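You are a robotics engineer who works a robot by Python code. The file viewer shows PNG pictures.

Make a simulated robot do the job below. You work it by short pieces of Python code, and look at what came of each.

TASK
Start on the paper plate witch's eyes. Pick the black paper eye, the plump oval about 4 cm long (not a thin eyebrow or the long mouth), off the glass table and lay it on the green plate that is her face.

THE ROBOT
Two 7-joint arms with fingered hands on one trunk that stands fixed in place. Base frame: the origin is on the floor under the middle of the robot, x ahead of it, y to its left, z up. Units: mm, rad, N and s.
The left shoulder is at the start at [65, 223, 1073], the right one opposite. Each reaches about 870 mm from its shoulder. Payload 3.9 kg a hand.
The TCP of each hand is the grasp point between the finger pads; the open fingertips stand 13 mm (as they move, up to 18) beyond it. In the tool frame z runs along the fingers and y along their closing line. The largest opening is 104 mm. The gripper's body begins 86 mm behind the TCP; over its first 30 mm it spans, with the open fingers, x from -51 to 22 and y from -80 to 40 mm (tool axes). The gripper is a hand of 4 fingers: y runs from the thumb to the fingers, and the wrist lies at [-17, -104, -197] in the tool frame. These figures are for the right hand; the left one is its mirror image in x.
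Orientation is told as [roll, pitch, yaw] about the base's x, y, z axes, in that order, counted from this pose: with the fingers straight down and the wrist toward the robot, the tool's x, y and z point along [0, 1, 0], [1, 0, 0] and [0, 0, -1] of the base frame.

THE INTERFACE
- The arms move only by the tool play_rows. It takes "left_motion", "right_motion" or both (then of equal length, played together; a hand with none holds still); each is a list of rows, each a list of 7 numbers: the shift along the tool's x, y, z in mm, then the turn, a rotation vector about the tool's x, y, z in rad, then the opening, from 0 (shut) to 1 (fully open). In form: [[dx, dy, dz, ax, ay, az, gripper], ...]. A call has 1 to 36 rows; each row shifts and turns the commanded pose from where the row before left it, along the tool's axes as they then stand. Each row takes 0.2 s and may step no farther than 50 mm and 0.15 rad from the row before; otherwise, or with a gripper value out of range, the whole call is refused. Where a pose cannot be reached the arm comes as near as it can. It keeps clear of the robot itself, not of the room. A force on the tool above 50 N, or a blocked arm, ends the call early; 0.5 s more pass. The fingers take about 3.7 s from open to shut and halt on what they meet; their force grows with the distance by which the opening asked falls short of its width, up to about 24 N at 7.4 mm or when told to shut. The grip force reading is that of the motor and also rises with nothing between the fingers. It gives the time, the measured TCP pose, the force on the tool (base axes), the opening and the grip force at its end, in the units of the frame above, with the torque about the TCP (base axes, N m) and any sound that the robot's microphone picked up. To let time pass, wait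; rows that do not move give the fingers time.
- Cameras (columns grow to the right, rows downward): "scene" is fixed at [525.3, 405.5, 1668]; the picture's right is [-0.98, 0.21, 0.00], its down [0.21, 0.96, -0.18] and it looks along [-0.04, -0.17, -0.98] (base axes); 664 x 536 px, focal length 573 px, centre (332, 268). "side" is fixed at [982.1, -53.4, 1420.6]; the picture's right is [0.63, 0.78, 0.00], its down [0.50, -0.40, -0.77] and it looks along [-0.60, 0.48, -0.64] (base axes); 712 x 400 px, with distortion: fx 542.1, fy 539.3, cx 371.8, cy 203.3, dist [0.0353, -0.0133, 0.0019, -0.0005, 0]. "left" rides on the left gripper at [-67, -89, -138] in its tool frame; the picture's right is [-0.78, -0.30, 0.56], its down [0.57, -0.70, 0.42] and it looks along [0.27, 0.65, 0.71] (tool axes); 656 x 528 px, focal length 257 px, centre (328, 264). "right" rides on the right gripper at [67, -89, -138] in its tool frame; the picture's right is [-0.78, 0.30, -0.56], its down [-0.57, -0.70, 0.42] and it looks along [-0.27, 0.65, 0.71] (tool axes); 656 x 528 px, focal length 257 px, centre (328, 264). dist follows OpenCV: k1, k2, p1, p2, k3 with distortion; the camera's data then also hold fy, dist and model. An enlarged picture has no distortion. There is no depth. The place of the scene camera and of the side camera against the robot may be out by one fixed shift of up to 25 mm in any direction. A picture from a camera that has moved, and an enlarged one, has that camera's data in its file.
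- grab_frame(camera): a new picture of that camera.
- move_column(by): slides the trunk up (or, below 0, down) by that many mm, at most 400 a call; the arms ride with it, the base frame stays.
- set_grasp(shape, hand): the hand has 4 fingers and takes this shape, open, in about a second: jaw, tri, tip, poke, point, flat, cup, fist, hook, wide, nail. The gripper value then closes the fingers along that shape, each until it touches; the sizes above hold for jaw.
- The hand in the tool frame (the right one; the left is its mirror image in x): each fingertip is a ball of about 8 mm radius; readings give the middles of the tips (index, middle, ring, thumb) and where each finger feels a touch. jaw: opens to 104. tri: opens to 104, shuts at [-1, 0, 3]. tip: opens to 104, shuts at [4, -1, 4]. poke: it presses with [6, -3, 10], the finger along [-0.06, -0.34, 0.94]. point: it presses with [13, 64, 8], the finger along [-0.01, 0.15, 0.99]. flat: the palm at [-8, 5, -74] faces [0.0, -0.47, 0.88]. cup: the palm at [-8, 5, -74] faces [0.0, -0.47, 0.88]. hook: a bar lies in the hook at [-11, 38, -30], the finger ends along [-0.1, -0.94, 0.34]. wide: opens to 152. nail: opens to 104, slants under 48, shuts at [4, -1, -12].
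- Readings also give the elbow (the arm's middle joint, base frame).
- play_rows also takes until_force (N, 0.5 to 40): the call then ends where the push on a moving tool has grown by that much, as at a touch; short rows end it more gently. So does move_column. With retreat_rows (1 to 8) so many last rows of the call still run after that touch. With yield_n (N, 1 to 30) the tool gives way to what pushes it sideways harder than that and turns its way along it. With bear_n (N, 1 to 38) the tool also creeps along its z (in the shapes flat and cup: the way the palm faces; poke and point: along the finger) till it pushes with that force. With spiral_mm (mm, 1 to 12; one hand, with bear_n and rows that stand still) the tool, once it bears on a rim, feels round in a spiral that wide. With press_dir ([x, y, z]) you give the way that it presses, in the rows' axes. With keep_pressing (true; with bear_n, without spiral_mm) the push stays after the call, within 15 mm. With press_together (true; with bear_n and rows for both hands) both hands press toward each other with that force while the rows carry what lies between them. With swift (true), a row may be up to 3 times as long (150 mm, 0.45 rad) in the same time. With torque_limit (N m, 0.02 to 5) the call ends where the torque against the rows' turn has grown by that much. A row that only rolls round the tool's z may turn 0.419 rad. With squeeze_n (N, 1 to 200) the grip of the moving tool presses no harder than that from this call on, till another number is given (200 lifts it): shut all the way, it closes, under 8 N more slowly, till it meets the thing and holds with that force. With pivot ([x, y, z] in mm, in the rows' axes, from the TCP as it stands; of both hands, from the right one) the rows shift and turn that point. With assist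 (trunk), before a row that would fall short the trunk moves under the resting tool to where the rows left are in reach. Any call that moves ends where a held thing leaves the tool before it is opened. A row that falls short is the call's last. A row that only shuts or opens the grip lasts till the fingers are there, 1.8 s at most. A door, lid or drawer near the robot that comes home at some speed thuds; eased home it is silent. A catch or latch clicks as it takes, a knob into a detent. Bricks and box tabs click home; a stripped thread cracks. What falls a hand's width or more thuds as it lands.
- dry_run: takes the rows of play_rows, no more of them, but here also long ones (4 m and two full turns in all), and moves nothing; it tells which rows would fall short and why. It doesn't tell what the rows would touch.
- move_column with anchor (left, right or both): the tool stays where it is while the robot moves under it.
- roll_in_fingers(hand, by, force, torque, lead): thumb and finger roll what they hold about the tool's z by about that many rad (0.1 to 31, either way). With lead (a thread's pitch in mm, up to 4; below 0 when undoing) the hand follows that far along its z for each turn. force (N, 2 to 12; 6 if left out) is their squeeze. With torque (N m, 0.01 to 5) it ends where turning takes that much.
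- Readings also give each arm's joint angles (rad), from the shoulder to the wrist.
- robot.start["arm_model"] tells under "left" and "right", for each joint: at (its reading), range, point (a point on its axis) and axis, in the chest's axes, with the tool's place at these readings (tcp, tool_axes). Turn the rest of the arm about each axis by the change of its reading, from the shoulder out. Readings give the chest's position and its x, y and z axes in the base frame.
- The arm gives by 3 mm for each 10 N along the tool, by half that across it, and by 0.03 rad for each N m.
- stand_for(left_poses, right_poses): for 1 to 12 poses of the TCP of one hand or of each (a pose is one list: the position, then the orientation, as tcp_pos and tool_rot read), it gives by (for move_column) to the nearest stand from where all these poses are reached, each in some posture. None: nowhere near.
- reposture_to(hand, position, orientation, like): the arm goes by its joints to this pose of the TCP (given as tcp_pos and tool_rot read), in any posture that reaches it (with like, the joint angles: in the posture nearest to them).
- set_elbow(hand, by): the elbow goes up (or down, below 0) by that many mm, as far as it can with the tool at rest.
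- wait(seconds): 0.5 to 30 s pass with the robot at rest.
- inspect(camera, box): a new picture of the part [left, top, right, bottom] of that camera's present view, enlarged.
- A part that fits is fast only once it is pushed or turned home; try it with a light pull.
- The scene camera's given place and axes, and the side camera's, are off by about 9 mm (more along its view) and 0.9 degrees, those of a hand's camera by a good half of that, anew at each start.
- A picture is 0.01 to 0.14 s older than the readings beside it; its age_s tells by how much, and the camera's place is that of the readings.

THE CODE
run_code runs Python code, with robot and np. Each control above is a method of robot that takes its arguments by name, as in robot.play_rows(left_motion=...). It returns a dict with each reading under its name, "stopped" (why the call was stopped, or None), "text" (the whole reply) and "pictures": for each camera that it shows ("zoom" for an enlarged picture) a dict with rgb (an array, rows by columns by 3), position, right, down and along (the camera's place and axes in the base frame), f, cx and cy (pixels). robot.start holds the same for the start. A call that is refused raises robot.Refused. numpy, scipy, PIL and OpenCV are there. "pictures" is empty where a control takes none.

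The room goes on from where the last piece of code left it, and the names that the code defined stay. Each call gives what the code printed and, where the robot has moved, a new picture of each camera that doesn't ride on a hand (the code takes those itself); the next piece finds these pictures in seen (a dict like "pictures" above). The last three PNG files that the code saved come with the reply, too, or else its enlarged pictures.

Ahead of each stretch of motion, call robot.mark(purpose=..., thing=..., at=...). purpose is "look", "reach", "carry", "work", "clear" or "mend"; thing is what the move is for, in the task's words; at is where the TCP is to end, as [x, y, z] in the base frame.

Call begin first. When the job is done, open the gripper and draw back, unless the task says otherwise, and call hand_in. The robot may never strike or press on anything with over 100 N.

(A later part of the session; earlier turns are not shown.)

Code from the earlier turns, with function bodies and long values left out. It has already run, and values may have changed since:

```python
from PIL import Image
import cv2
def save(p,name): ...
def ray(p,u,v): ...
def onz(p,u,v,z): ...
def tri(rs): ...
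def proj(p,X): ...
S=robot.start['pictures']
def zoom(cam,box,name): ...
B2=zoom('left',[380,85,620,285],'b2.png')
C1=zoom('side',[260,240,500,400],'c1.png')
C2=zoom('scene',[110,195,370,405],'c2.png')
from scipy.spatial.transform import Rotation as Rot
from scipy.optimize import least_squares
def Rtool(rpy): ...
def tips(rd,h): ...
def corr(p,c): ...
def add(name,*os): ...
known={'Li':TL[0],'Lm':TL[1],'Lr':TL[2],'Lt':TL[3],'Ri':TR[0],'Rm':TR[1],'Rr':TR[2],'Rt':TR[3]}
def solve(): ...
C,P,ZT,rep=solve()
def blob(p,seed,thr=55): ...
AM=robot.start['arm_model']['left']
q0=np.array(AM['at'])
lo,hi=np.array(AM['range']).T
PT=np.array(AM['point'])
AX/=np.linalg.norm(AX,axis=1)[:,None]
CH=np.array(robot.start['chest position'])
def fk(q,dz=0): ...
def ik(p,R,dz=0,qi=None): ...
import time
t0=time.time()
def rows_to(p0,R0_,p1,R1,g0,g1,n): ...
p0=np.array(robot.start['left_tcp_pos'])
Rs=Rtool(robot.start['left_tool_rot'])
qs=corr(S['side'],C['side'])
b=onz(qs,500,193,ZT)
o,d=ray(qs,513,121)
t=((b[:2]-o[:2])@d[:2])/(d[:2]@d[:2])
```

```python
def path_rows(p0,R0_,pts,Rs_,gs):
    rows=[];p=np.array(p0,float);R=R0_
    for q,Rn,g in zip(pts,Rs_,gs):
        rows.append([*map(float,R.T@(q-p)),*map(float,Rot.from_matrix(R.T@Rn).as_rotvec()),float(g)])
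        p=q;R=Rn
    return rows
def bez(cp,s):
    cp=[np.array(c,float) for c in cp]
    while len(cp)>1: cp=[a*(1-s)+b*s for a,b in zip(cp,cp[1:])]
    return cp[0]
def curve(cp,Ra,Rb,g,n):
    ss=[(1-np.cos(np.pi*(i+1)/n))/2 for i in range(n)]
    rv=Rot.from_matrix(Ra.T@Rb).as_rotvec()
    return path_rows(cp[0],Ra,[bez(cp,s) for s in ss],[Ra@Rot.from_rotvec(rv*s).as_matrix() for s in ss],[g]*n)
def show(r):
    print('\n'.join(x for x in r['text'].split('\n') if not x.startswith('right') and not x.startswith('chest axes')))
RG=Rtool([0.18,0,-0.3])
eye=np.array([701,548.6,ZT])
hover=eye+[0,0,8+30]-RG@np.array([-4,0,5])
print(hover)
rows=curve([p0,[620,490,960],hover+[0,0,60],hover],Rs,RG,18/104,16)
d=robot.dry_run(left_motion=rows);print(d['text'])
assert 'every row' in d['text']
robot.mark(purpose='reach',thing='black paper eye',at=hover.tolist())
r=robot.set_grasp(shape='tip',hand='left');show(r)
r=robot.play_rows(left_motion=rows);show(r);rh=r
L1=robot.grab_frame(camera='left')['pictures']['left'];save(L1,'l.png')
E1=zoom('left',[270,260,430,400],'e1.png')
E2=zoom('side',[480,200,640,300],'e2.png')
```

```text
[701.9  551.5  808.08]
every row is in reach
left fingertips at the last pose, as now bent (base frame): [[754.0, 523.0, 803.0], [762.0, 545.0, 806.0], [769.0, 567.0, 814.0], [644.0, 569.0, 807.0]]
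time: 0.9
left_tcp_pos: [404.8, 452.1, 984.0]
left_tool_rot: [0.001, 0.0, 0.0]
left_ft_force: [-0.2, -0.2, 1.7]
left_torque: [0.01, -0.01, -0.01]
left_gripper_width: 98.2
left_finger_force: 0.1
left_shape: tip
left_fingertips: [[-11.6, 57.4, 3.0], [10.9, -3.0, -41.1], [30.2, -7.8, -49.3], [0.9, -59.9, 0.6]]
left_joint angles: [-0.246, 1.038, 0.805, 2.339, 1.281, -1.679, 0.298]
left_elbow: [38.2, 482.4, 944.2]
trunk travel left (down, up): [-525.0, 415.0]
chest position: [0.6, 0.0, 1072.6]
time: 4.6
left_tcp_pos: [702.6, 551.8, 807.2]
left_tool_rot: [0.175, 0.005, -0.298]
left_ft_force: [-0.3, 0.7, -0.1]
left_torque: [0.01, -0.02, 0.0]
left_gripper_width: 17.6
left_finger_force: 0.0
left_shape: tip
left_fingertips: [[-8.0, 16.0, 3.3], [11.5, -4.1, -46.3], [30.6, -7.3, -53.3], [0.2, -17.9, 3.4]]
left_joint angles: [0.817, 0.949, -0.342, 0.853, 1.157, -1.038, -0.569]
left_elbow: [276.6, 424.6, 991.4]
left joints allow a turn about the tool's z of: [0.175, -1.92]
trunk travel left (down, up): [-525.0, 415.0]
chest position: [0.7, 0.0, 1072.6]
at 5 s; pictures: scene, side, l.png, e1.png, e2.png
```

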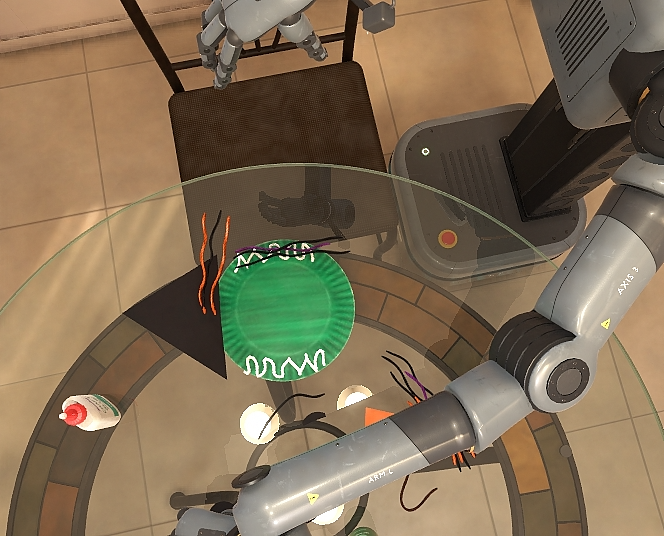

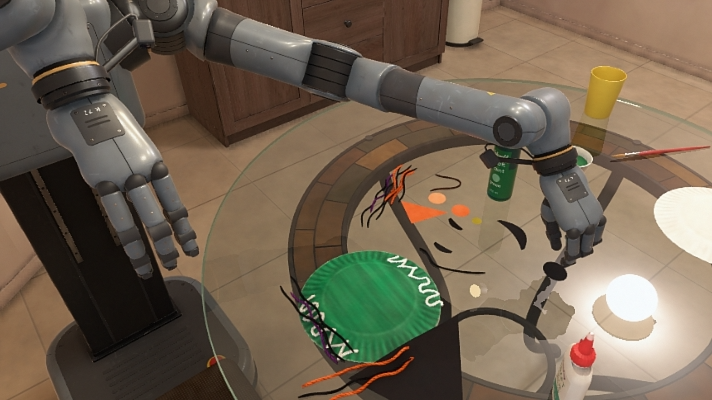

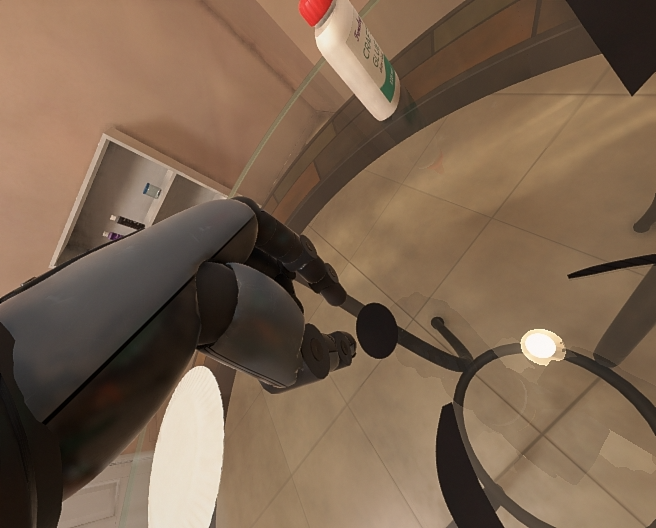

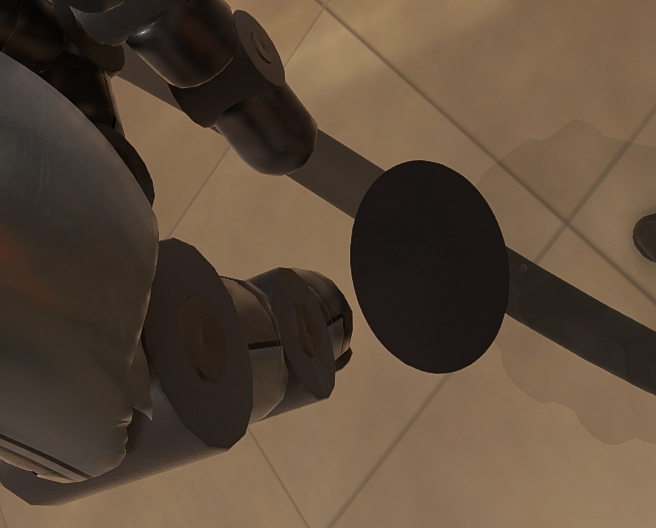

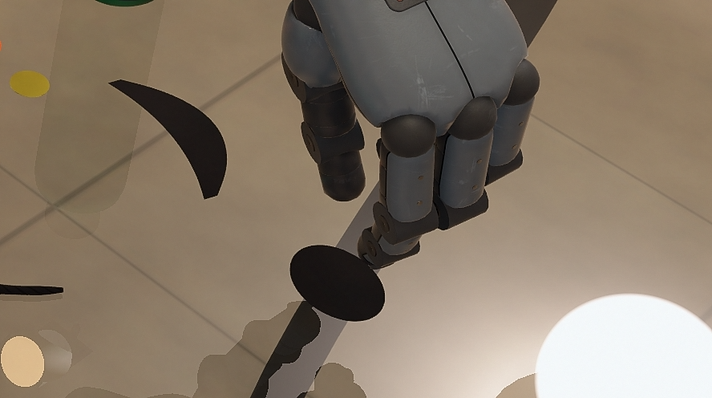

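```python
T1=tips(rh,'left');print(T1)
for p,c in[(E1,'left'),(E2,'side')]:
    print([proj(corr(p,C[c]),t).round() for t in [T1[0],T1[3],eye]])
known['Li1']=T1[0];known['Lt1']=T1[3]
add('Li1',('left',E1,(279,137)))
add('Lt1',('side',E2,(344,181)))
add('t_eye',('left',E1,(429,261)),('side',E2,(337.5,282.5)))
F1=zoom('left',[400,370,560,500],'f1.png')
F2=zoom('left',[540,200,656,300],'f2.png')
F3=zoom('left',[560,40,656,120],'f3.png')
ct=blob(E1,(429,265),48);W=np.array([onz(corr(E1,C['left']),u,v,ZT) for u,v in ct]);el=cv2.fitEllipse(W[:,:2].astype(np.float32));print(el,ct.min(0),ct.max(0),proj(corr(E1,C['left']),[*el[0],ZT]))
```

```text
[[715.73 540.13 802.48]
 [699.87 556.05 854.81]
 [702.02 573.79 865.05]
 [685.7  557.81 803.98]]
[array([284., 140.]), array([313., 336.]), array([428., 261.])]
[array([376., 249.]), array([342., 184.]), array([338., 283.])]
((693.4745483398438, 546.44384765625), (34.51149368286133, 67.26485443115234), 104.96368408203125) [351 161] [655 389] [458.95 278.85]
at 5 s; pictures: f1.png, f2.png, f3.png
```

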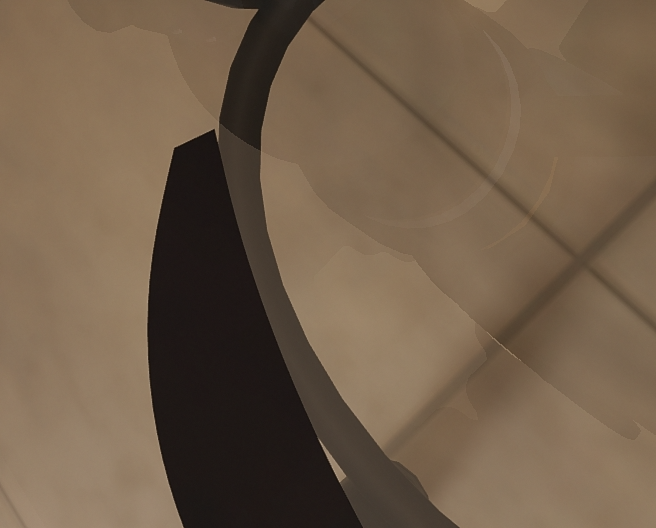

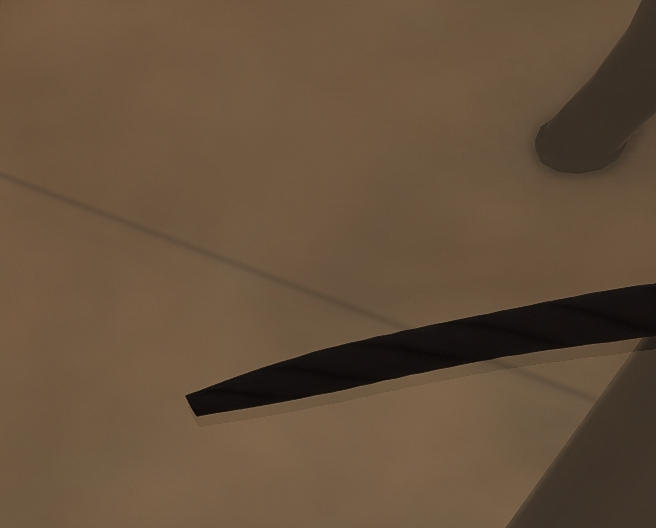

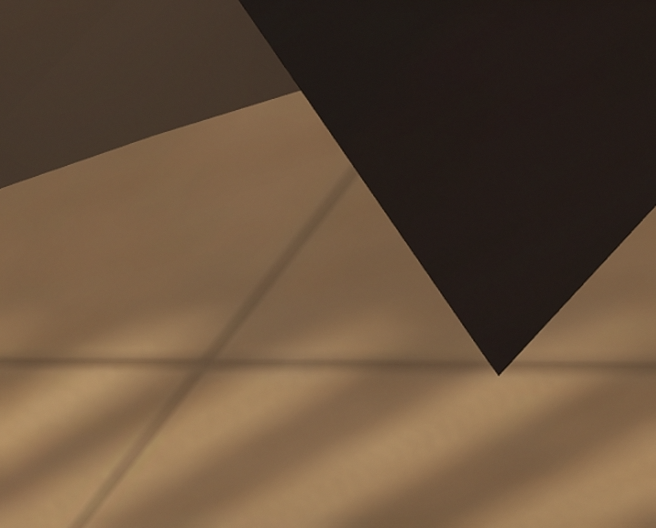

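```python
add('t_m1',('left',F1,(214,129)));add('y1',('left',F2,(191,406)));add('h1',('left',F3,(499,376)))
C,P,ZT,rep=solve();eye=P['t_eye'];print(eye,ZT,C['left'])
ft=np.array(rh['left_fingertips']);mid=(ft[0]+ft[3])/2
from scipy.optimize import brentq
pit=brentq(lambda a:(Rtool([0.14,a,-0.22])@(ft[0]-ft[3]))[2],-0.2,0.2)
RG2=Rtool([0.14,pit,-0.22]);print(pit)
touch=eye+[0,0,8]-RG2@mid;print(touch)
pc=np.array(rh['left_tcp_pos']);Rc=Rtool(rh['left_tool_rot'])
rv=Rot.from_matrix(Rc.T@RG2).as_rotvec()
a=touch+[0,0,6]
pts=[pc+(a-pc)*(i+1)/5 for i in range(5)]+[a-[0,0,1.2*(i+1)] for i in range(10)]
Rl=[Rc@Rot.from_rotvec(rv*min(1,(i+1)/5)).as_matrix() for i in range(15)]
robot.mark(purpose='reach',thing='black paper eye',at=touch.tolist())
r=robot.play_rows(left_motion=path_rows(pc,Rc,pts,Rl,[18/104]*15),until_force=3);show(r);print(r['stopped'],tips(r,'left'))
E1=zoom('left',[270,260,430,400],'e1.png')
E2=zoom('side',[500,230,620,300],'e2.png')
```

```text
cost 37.79232047762347 sd z 0.9559413571499953
[701.2  550.03 761.61] 761.6247805569759 [-0.01 -0.01  0.01 -3.09 -3.12  9.04]
-0.030823035653044787
[702.75 553.16 773.5 ]
time: 7.8
left_tcp_pos: [702.2, 552.8, 773.5]
left_tool_rot: [0.14, -0.031, -0.222]
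left_ft_force: [-0.1, 0.3, 1.1]
left_torque: [-0.03, -0.04, 0.03]
left_gripper_width: 17.6
left_finger_force: 0.0
left_shape: tip
left_fingertips: [[-8.0, 16.0, 3.3], [11.5, -4.1, -46.3], [30.6, -7.3, -53.3], [0.2, -17.9, 3.4]]
left_touch: [[-13.7, 17.3, 13.3], -, -, -]
left_joint angles: [0.759, 0.92, -0.323, 0.846, 1.138, -0.955, -0.504]
left_elbow: [271.4, 419.9, 979.0]
left joints allow a turn about the tool's z of: [0.175, -1.745]
trunk travel left (down, up): [-525.0, 415.0]
chest position: [0.6, -0.1, 1072.5]
stopped in row 13 (left hand): the force on the tool changed by as much as was asked; the commanded pose now lies on the row's line, as far along as the tool got
stopped in row 13 (left hand): the force on the tool changed by as much as was asked; the commanded pose now lies on the row's line, as far along as the tool got [[716.29 541.97 769.61]
 [697.85 558.83 820.8 ]
 [698.39 577.1  830.29]
 [685.   557.37 769.61]]
at 8 s; pictures: scene, side, e1.png, e2.png
```

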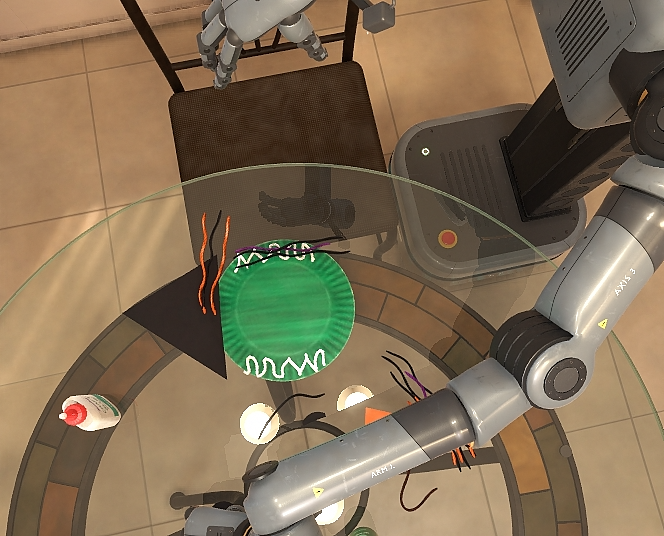

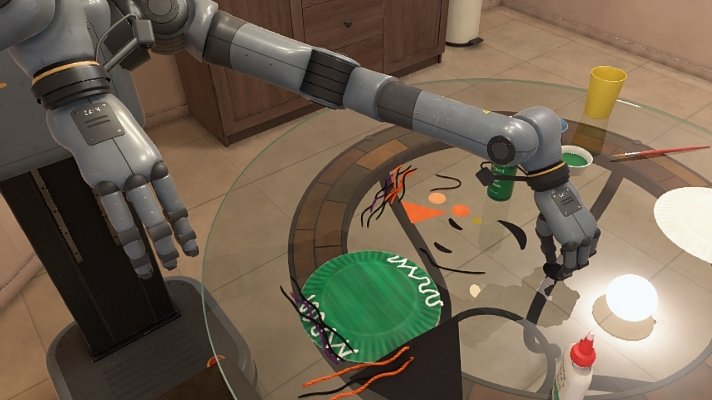

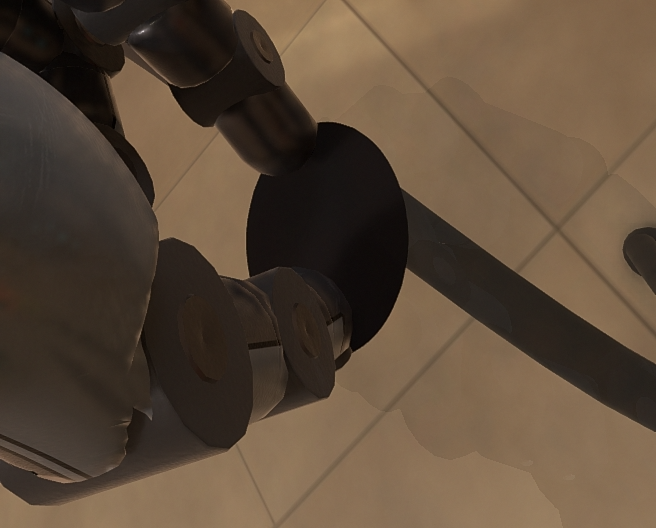

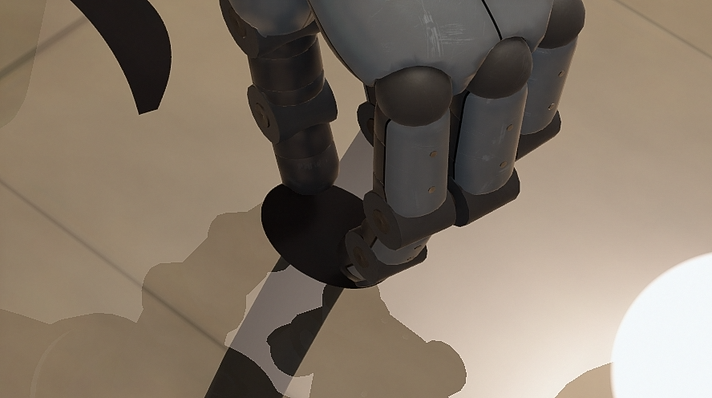

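```python
rt=r
Rc=Rtool(rt['left_tool_rot']);pc=np.array(rt['left_tcp_pos'])
tp=pc+Rc@np.array([-13.7,17.3,13.3]);print(tp)
G1=zoom('left',[310,275,390,360],'e1.png')
G2=zoom('side',[530,250,590,286],'e2.png')
for p,c,nm in[(G1,'left','e1.png'),(G2,'side','e2.png')]:
    im=(255*(np.asarray(p['rgb'])/255.)**0.5).astype(np.uint8).copy()
    for X in [tp,*tips(rt,'left')[[0,3]]]:
        u,v=proj(corr(p,C[c]),X);cv2.circle(im,(int(u),int(v)),3,(255,0,0),-1)
    Image.fromarray(im).save(nm)
for z in (759,760,761.6):
    W=np.array([onz(corr(E1,C['left']),u,v,z) for u,v in [(320,122),(350,128),(380,151),(401,188),(408,235),(402,283),(383,325),(356,348),(249,275),(246,235),(252,195),(260,175)]])
    print(cv2.fitEllipse(W[:,:2].astype(np.float32)))
```

```text
[716.94 537.47 758.96]
((702.6253051757812, 550.2565307617188), (36.48986053466797, 43.46493911743164), 72.34385681152344)
((701.8864135742188, 549.815673828125), (36.223018646240234, 43.14704895019531), 72.34385681152344)
((700.7041625976562, 549.1102905273438), (35.79604721069336, 42.63844680786133), 72.34370422363281)
at 8 s; pictures: e1.png, e2.png
```

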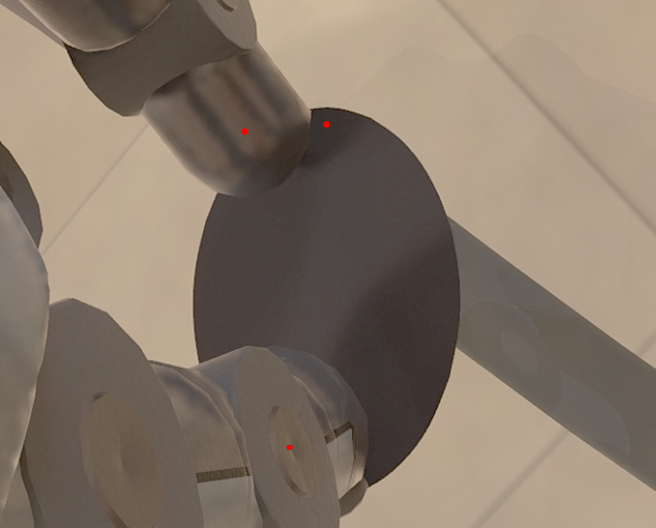

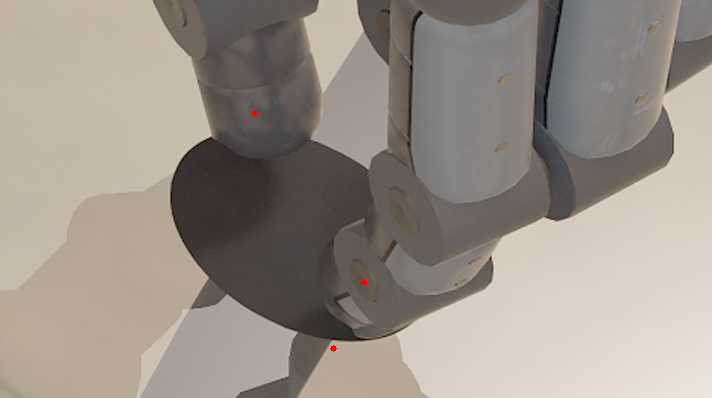

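```python
dn=(Rc.T@np.array([0,0,-1.])).tolist()
robot.mark(purpose='reach',thing='black paper eye',at=(pc-[0,0,1]).tolist())
r=robot.play_rows(left_motion=[[0,0,0,0,0,0,18/104]]*4+[[0,0,0,0,0,0,0]]*2,bear_n=6,press_dir=dn,squeeze_n=7);show(r);print(r['stopped'],tips(r,'left'))
def look(b2=[520,240,600,290]):
    out=[]
    for cam,b,nm in[('left',[290,265,410,370],'e1.png'),('side',b2,'e2.png')]:
        p=robot.inspect(camera=cam,box=b)['pictures']['zoom'];out.append(p)
        Image.fromarray((255*(np.asarray(p['rgb'])/255.)**0.6).astype(np.uint8)).save(nm)
    return out
G1,G2=look()
```

```text
time: 10.9
left_tcp_pos: [702.2, 552.9, 773.5]
left_tool_rot: [0.141, -0.04, -0.221]
left_ft_force: [1.3, -0.6, 4.8]
left_mean force: [0.33, -0.29, 5.38]
left_torque: [-0.07, -0.03, 0.01]
left_gripper_width: 0.0
left_finger_force: 7.0
left_shape: tip
left_fingertips: [[-7.5, 1.9, 4.1], [10.7, -3.5, -54.4], [30.4, -7.1, -62.0], [2.7, -3.6, 3.0]]
left_joint angles: [0.756, 0.918, -0.319, 0.846, 1.14, -0.948, -0.506]
left_elbow: [268.8, 421.5, 978.0]
left joints allow a turn about the tool's z of: [0.175, -1.745]
trunk travel left (down, up): [-525.0, 415.0]
chest position: [-1.3, -1.2, 1073.6]
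None [[702.75 545.76 768.47]
 [697.27 557.03 828.68]
 [697.4  575.9  838.82]
 [699.47 556.69 770.77]]
at 11 s; pictures: scene, side, e1.png, e2.png
```

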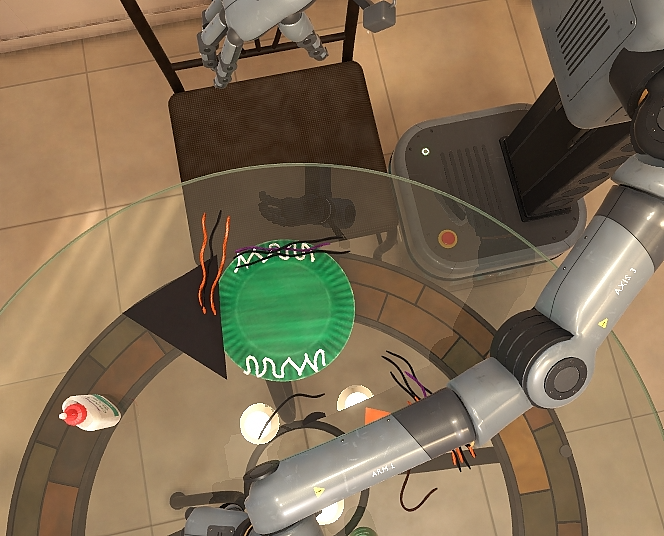

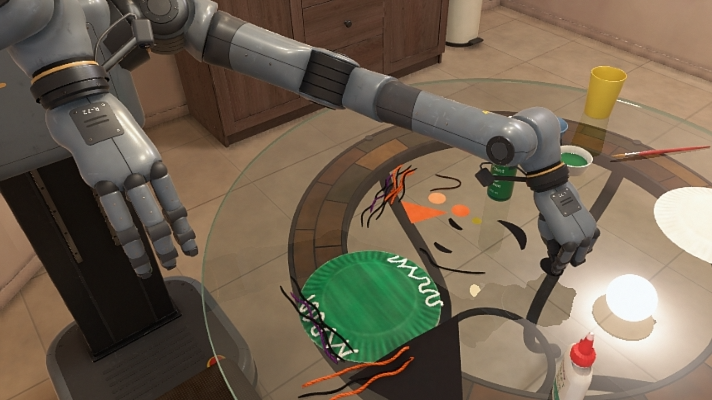

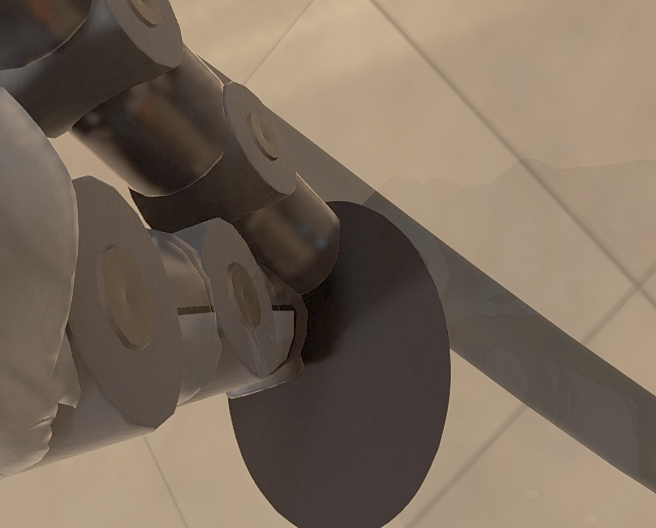

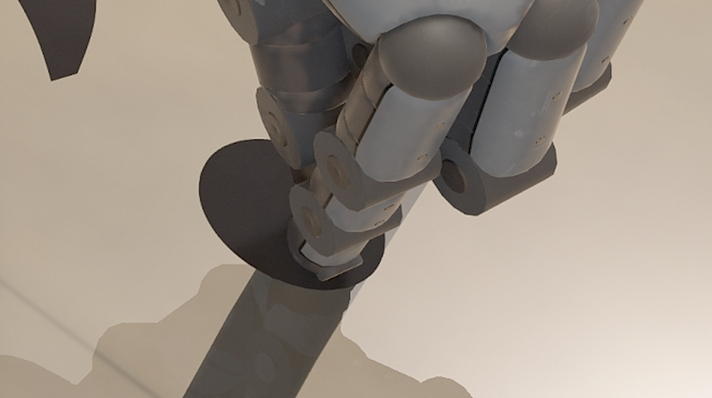

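```python
rs_=r
ZP=760.5
W=np.array([onz(corr(G1,C['left']),u,v,ZP) for u,v in [(335,201),(370,208),(400,232),(427,271),(445,320),(451,370),(446,430),(430,483),(405,520),(262,520),(242,470),(230,410)]])
el=cv2.fitEllipse(W[:,:2].astype(np.float32));print(el)
W=np.array([onz(corr(G2,C['side']),u,v,ZP) for u,v in [(270,140),(240,140),(212,156),(199,186),(208,222),(235,255),(275,279),(320,290),(360,282),(380,262),(384,240)]])
print(cv2.fitEllipse(W[:,:2].astype(np.float32)))
pc=np.array(rs_['left_tcp_pos']);Rc=Rtool(rs_['left_tool_rot'])
for roll,yaw in [(0,-0.2),(-0.03,-0.15),(-0.05,-0.1),(-0.05,0)]:
    Rn=Rtool([roll,0,yaw]);tg=np.array([*el[0],ZP+7])-Rn@mid
    q,e=ik(tg,Rn,0,np.array(rs_['left_joint angles']));print(roll,yaw,tg,q,round(e,1),robot.dry_run(left_motion=rows_to(pc,Rc,tg,Rn,0.17,0.17,4))['text'][:100])
H=zoom('side',[535,256,571,278],'h.png')
Image.fromarray((255*(np.asarray(H['rgb'])/255.)**0.5).astype(np.uint8)).save('h.png')
H2=zoom('left',[320,295,380,345],'h2.png')
Image.fromarray((255*(np.asarray(H2['rgb'])/255.)**0.5).astype(np.uint8)).save('h2.png')
```

```text
((692.4667358398438, 555.0565795898438), (35.8576545715332, 45.22529602050781), 57.77463150024414)
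((691.1832885742188, 554.802001953125), (35.960289001464844, 43.302215576171875), 64.89263153076172)
0 -0.2 [694.17 558.69 770.85] [ 0.96  0.87 -0.33  0.48  1.27 -1.04 -0.68] 0.0 every row is in reach
left fingertips at the last pose, as now bent (base frame): [[694.0, 552.0, 76
-0.03 -0.15 [694.   558.87 770.73] [ 0.96  0.87 -0.33  0.49  1.26 -1.03 -0.62] 0.0 every row is in reach
left fingertips at the last pose, as now bent (base frame): [[694.0, 552.0, 76
-0.05 -0.1 [693.82 559.   770.65] [ 0.92  0.88 -0.31  0.54  1.24 -1.03 -0.54] 0.0 every row is in reach
left fingertips at the last pose, as now bent (base frame): [[694.0, 552.0, 76
-0.05 0 [693.42 559.12 770.65] [ 0.81  0.9  -0.3   0.72  1.16 -1.   -0.32] 0.0 every row is in reach
left fingertips at the last pose, as now bent (base frame): [[695.0, 552.0, 76
at 11 s; pictures: scene, side, h.png, h2.png
```

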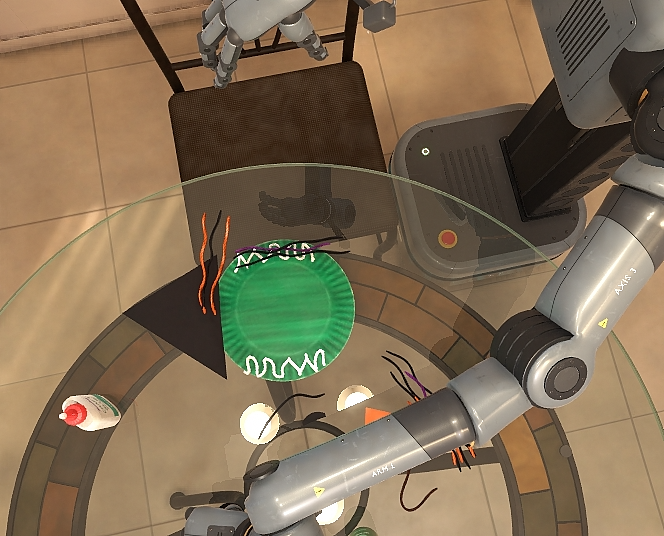

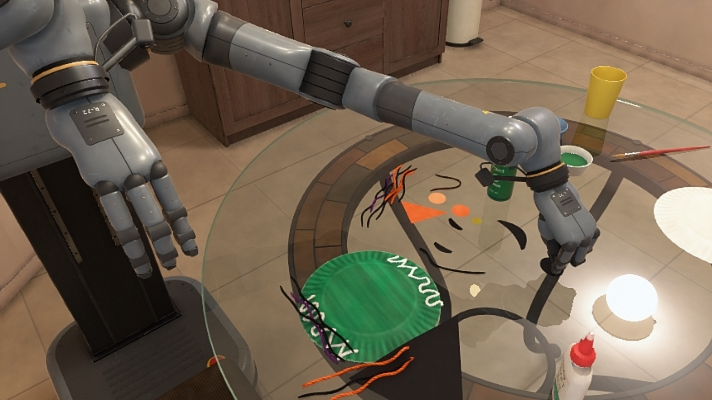

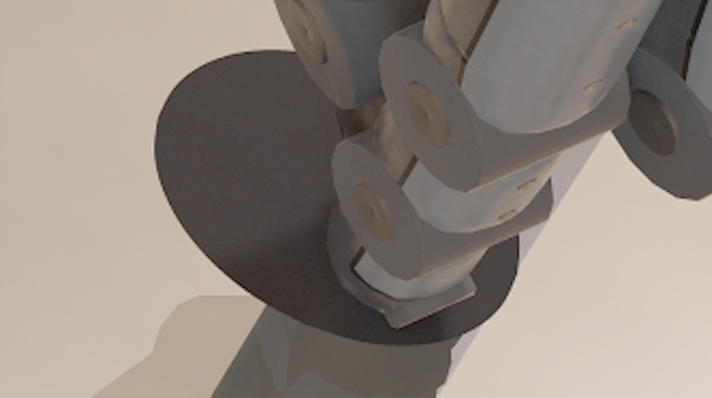

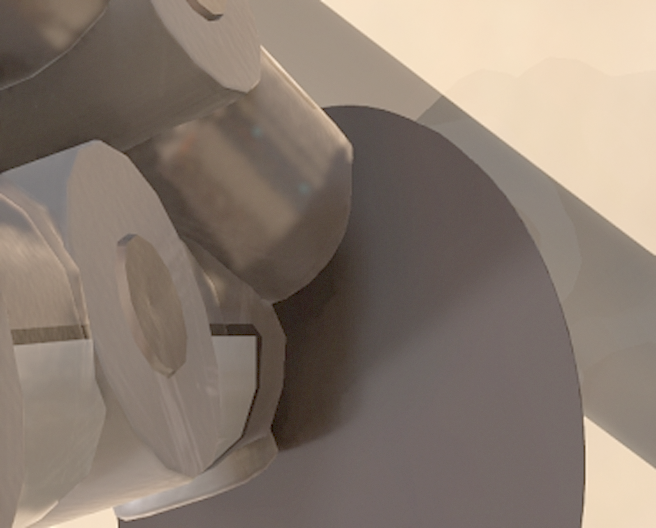

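```python
X,e=tri([ray(corr(H,C['side']),394,327),ray(corr(H2,C['left']),352,158)]);print(X,e,Rc.T@(X-pc))
for z in (760,761,762,763):
    print(z,[Rc.T@(onz(corr(H,C['side']),*uv,z)-pc) for uv in[(394,327),(475,291)]])
print([proj(corr(H,C['side']),t) for t in tips(rs_,'left')[[0,3]]],[proj(corr(H2,C['left']),t) for t in tips(rs_,'left')[[0,3]]])
print(H['f']/np.linalg.norm(X-corr(H,C['side'])['position']),H2['f']/np.linalg.norm(X-corr(H2,C['left'])['position']))
# plane of the paper from both outlines
oa=[(335,201),(370,208),(400,232),(427,271),(445,320),(451,370),(446,430),(430,483),(405,520),(262,520),(242,470),(230,410)]
ob=[(290,51),(250,50),(200,67),(168,100),(154,150),(165,205),(200,260),(260,307),(330,336),(410,346),(470,331),(505,298),(520,250)]
def f(x):
    R=Rot.from_euler('xyz',x[3:6]).as_matrix();res=[]
    for p,c,os in[(G1,'left',oa),(H,'side',ob)]:
        for uv in os:
            o,d=ray(corr(p,C[c]),*uv);o=R.T@(o-x[:3]);d=R.T@d;w=o-d*o[2]/d[2]
            res.append((np.hypot(w[0]/21.5,w[1]/18)-1)*20)
    return res
s=least_squares(f,[692,555,761,0,0,-0.45]);print(s.x,np.std(s.fun))
```

```text
[706.92 542.82 761.08] [0.7, 0.7] [-10.49   6.32  11.32]
760 [array([-8.91,  5.49, 12.6 ]), array([ 2.03,  5.31, 14.15])]
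761 [array([-9.56,  6.14, 11.53]), array([ 1.37,  5.96, 13.07])]
762 [array([-10.21,   6.79,  10.45]), array([ 0.71,  6.61, 11.99])]
763 [array([-10.85,   7.44,   9.37]), array([ 0.04,  7.26, 10.91])]
[array([387.61, 246.98]), array([430.71, 165.88])] [array([269.15, 211.31]), array([158.73, 369.14])]
8.938384687050203 15.294049833716274
[691.82 553.98 761.82   0.02   0.01  -0.5 ] 0.45888486294003517
at 11 s; pictures: none, as the robot has not moved
```

```python
eye=np.array([691.8,554,761.6])
RG3=Rtool([-0.02,-0.012,-0.08])
touch=eye+[0,0,8]-RG3@mid;print(touch)
rv=Rot.from_matrix(Rc.T@RG3).as_rotvec()
g=17/104
pts=[pc+[0,0,3],pc+[0,0,6]]+[bez([pc+[0,0,6],pc+[0,0,10],touch+[0,0,10],touch+[0,0,4]],(i+1)/5) for i in range(5)]+[touch+[0,0,2.5],touch+[0,0,1.5]]
ss=[0,0,.2,.4,.6,.8,1,1,1]
rows=path_rows(pc,Rc,pts,[Rc@Rot.from_rotvec(rv*s).as_matrix() for s in ss],[0,0]+[g]*7)
d=robot.dry_run(left_motion=rows+[[0,0,6,0,0,0,g]]);assert 'every row' in d['text'],d['text']
robot.mark(purpose='mend',thing='black paper eye',at=touch.tolist())
r=robot.play_rows(left_motion=rows);show(r);print(tips(r,'left'))
G1,G2=look()
print([np.array(robot.grab_frame(camera='left').get('left_torque',[])) for i in range(4)])
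```

```text
[693.02 557.88 772.88]
time: 13.4
left_tcp_pos: [692.6, 558.5, 772.6]
left_tool_rot: [-0.021, -0.01, -0.081]
left_ft_force: [-0.9, -0.6, 3.1]
left_torque: [-0.03, 0.07, 0.0]
left_gripper_width: 19.2
left_finger_force: 0.1
left_shape: tip
left_fingertips: [[-7.5, 15.2, 3.8], [10.6, -3.3, -45.9], [30.2, -6.8, -53.6], [0.2, -16.4, 3.1]]
left_touch: [-, -, -, [-4.6, -21.7, 13.1]]
left_joint angles: [0.822, 0.904, -0.293, 0.712, 1.183, -1.012, -0.424]
left_elbow: [281.6, 414.1, 984.5]
left joints allow a turn about the tool's z of: [0.0, -1.571]
trunk travel left (down, up): [-525.0, 415.0]
chest position: [-1.1, -1.0, 1073.6]
[[707.17 549.71 769.11]
 [689.79 570.33 818.23]
 [687.83 590.31 825.48]
 [676.3  559.96 769.33]]
[array([], dtype=float64), array([], dtype=float64), array([], dtype=float64), array([], dtype=float64)]
at 13 s; pictures: scene, side, e1.png, e2.png
```

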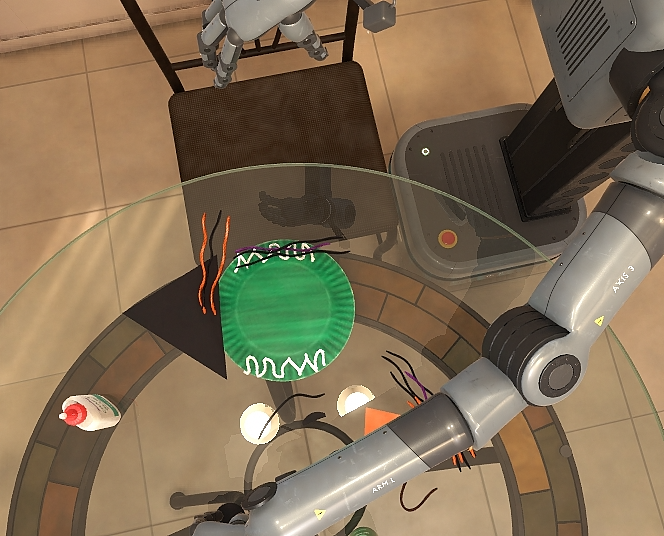

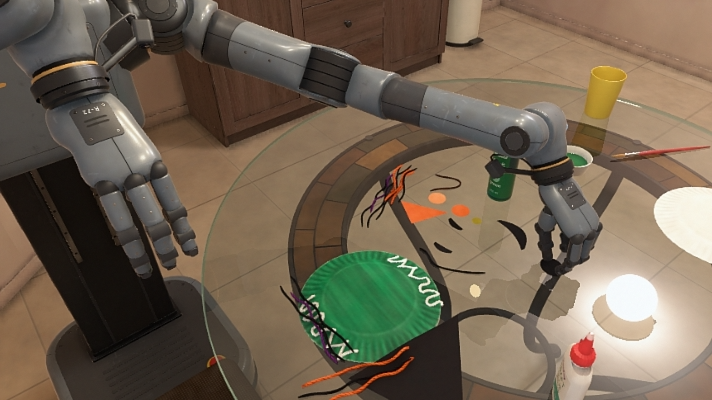

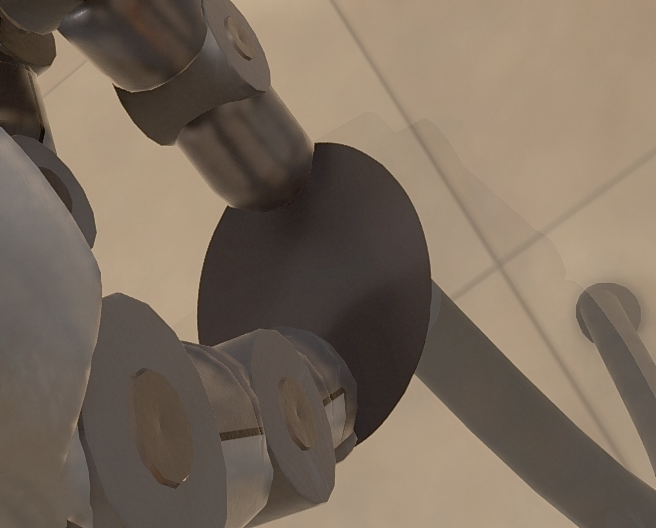

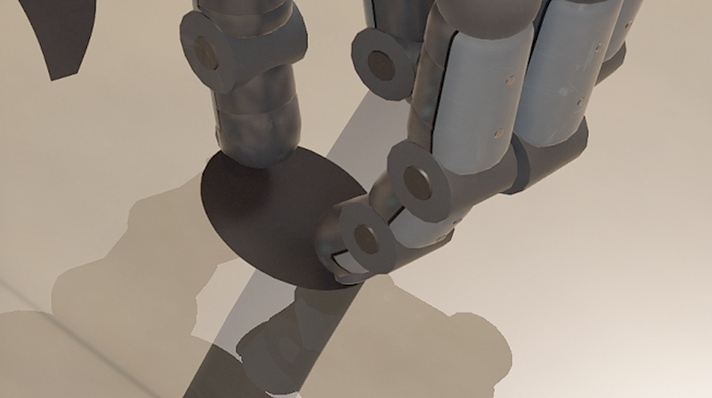

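```python
r=robot.play_rows(left_motion=[[0,0,0,0,0,0,g]]*4,bear_n=10,keep_pressing=True);show(r);print(tips(r,'left'))
def cop(r):
    F=np.array(r['left_ft_force']);T=np.array(r['left_torque'])*1000
    return np.array([(-13*F[0]-T[1])/F[2],(T[0]-13*F[1])/F[2]])
print(cop(r))
G1,G2=look()
```

```text
time: 14.4
left_tcp_pos: [692.8, 558.4, 773.1]
left_tool_rot: [-0.02, -0.01, -0.081]
left_ft_force: [-1.3, 0.6, 9.9]
left_mean force: [-0.47, -0.14, 7.59]
left_still pressing with: 10
left_torque: [0.01, 0.21, 0.02]
left_gripper_width: 16.3
left_finger_force: 0.1
left_shape: tip
left_fingertips: [[-7.5, 15.2, 3.8], [10.6, -3.3, -45.9], [30.2, -6.8, -53.6], [0.2, -16.4, 3.1]]
left_touch: [-, -, -, [-4.3, -21.3, 13.4]]
left_joint angles: [0.838, 0.897, -0.297, 0.686, 1.185, -1.011, -0.438]
left_elbow: [286.9, 411.3, 987.9]
left joints allow a turn about the tool's z of: [0.0, -1.571]
trunk travel left (down, up): [-525.0, 415.0]
chest position: [-1.2, -0.1, 1072.0]
[[707.37 549.62 769.6 ]
 [689.99 570.18 818.74]
 [688.02 590.16 826.01]
 [676.5  559.86 769.83]]
[-19.51   0.22]
at 14 s; pictures: scene, side, e1.png, e2.png
```

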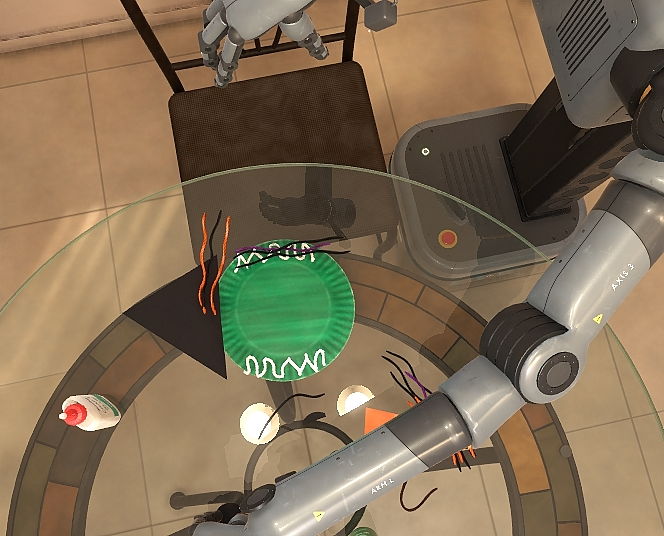

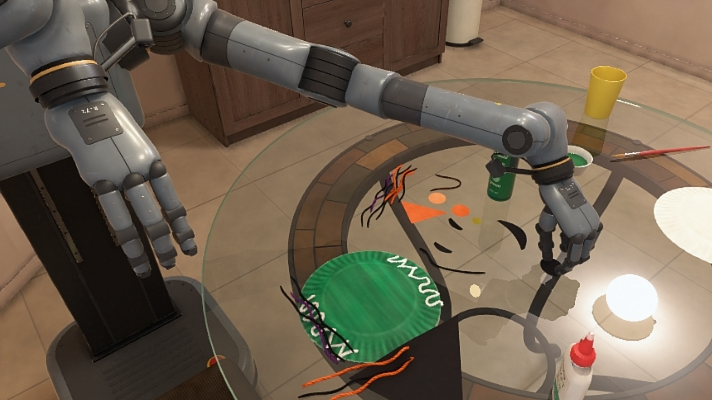

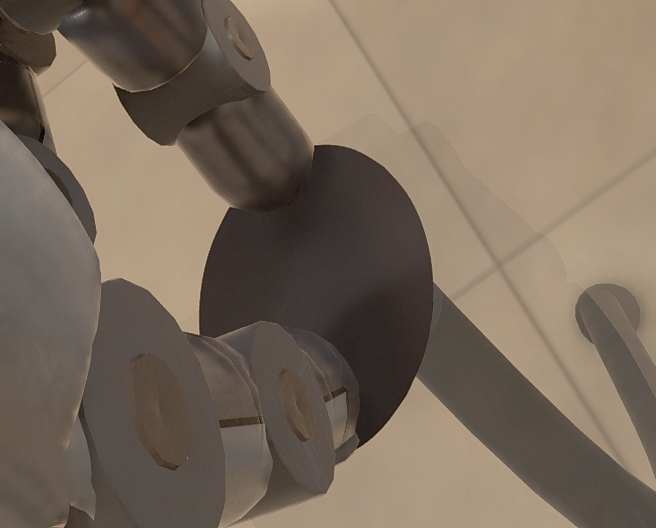

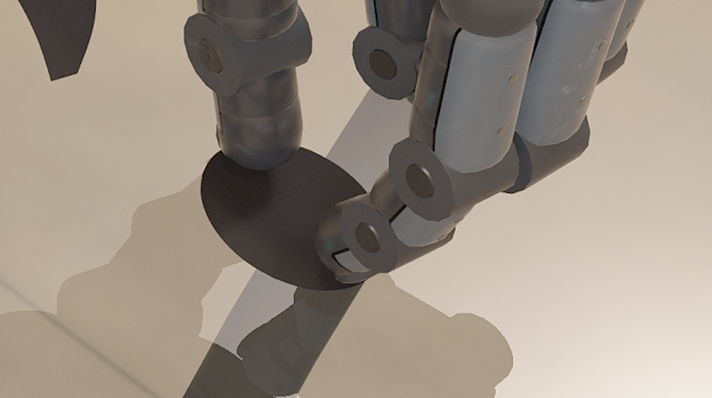

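```python
r=robot.play_rows(left_motion=[[0,0,0,0.011,0,0,g]]*2+[[0,0,0,0,0,0,g]],pivot=[-4,-21,13],bear_n=10,keep_pressing=True);show(r);print(tips(r,'left'))
print(cop(r))
G1,G2=look()
```

```text
time: 15.5
left_tcp_pos: [694.0, 559.0, 773.7]
left_tool_rot: [-0.016, 0.01, -0.081]
left_ft_force: [-0.5, 1.0, 8.5]
left_still pressing with: 10
left_torque: [-0.07, 0.05, 0.0]
left_gripper_width: 17.5
left_finger_force: 6.1
left_shape: tip
left_fingertips: [[-8.5, 13.9, 4.3], [10.6, -3.3, -45.9], [30.2, -6.8, -53.6], [0.2, -16.4, 3.1]]
left_touch: [[-11.6, 14.8, 13.5], -, -, [-3.9, -21.7, 13.4]]
left_joint angles: [0.869, 0.888, -0.314, 0.646, 1.178, -1.021, -0.447]
left_elbow: [293.0, 404.8, 992.6]
left joints allow a turn about the tool's z of: [0.0, -1.396]
trunk travel left (down, up): [-525.0, 415.0]
chest position: [-1.0, 0.2, 1072.0]
[[707.12 549.34 769.4 ]
 [692.08 570.53 819.46]
 [690.26 590.46 826.88]
 [677.64 560.48 770.76]]
[-5.12 -9.76]
at 16 s; pictures: scene, side, e1.png, e2.png
```

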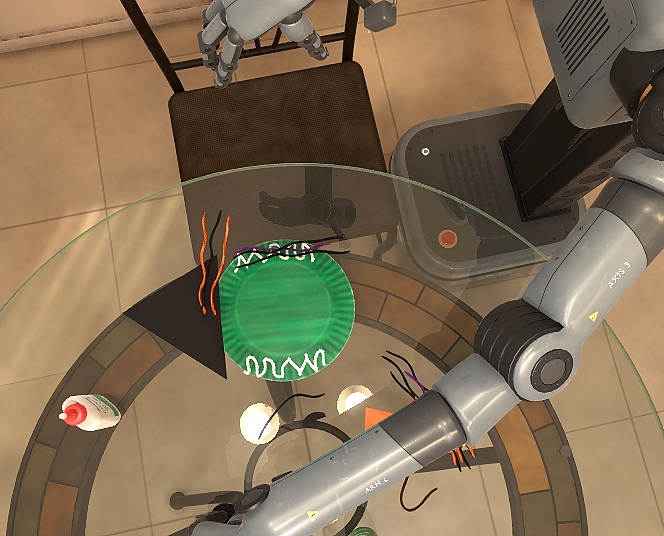

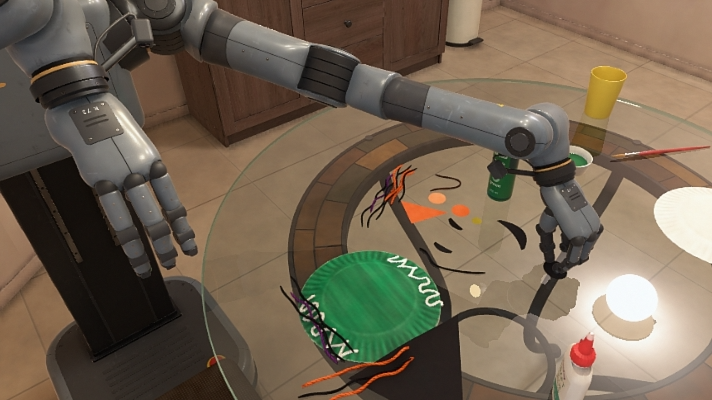

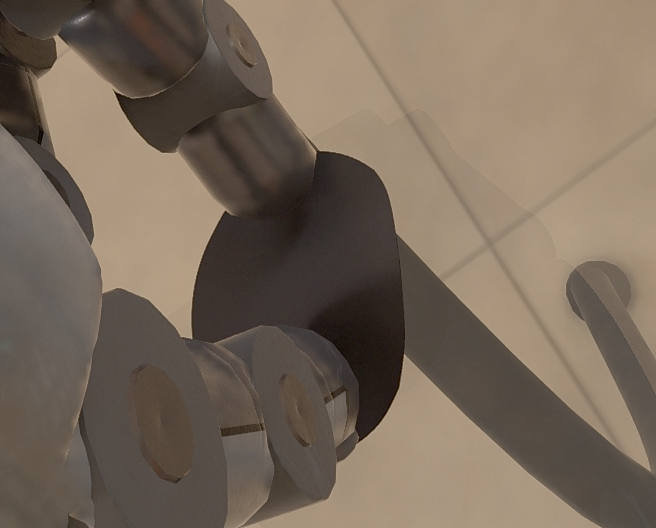

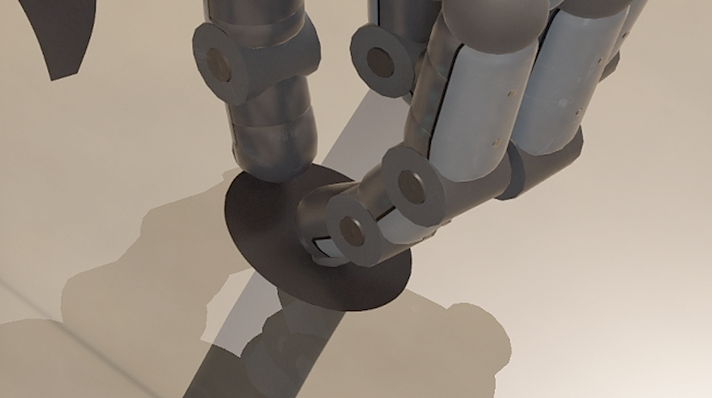

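```python
G1,G2=look()
r=robot.grab_frame(camera='left');print(r['text'])
r=robot.wait(seconds=0.5);show(r);print(tips(r,'left'),cop(r))
H=zoom('side',[520,245,600,295],'h.png')
```

```text
taken
time: 16.3
left_tcp_pos: [694.9, 557.6, 772.4]
left_tool_rot: [-0.016, 0.01, -0.081]
left_ft_force: [0.0, -0.3, 11.4]
left_mean force: [0.36, 0.18, 9.66]
left_still pressing with: 10
left_torque: [-0.07, 0.02, 0.03]
left_gripper_width: 16.0
left_finger_force: 0.0
left_shape: tip
left_fingertips: [[-8.2, 13.5, 4.2], [10.6, -3.3, -45.9], [30.2, -6.8, -53.6], [-0.2, -15.7, 2.7]]
left_touch: [[-10.8, 14.0, 13.0], -, -, [-4.0, -20.1, 12.6]]
left_joint angles: [0.871, 0.887, -0.316, 0.642, 1.176, -1.019, -0.447]
left_elbow: [293.0, 404.8, 992.6]
trunk travel left (down, up): [-525.0, 415.0]
chest position: [-0.8, 0.1, 1072.0]
[[707.65 548.27 768.2 ]
 [692.98 569.13 818.16]
 [691.16 589.06 825.58]
 [679.21 558.63 769.86]] [-1.75 -5.8 ]
at 16 s; pictures: scene, side, e1.png, e2.png, h.png
```

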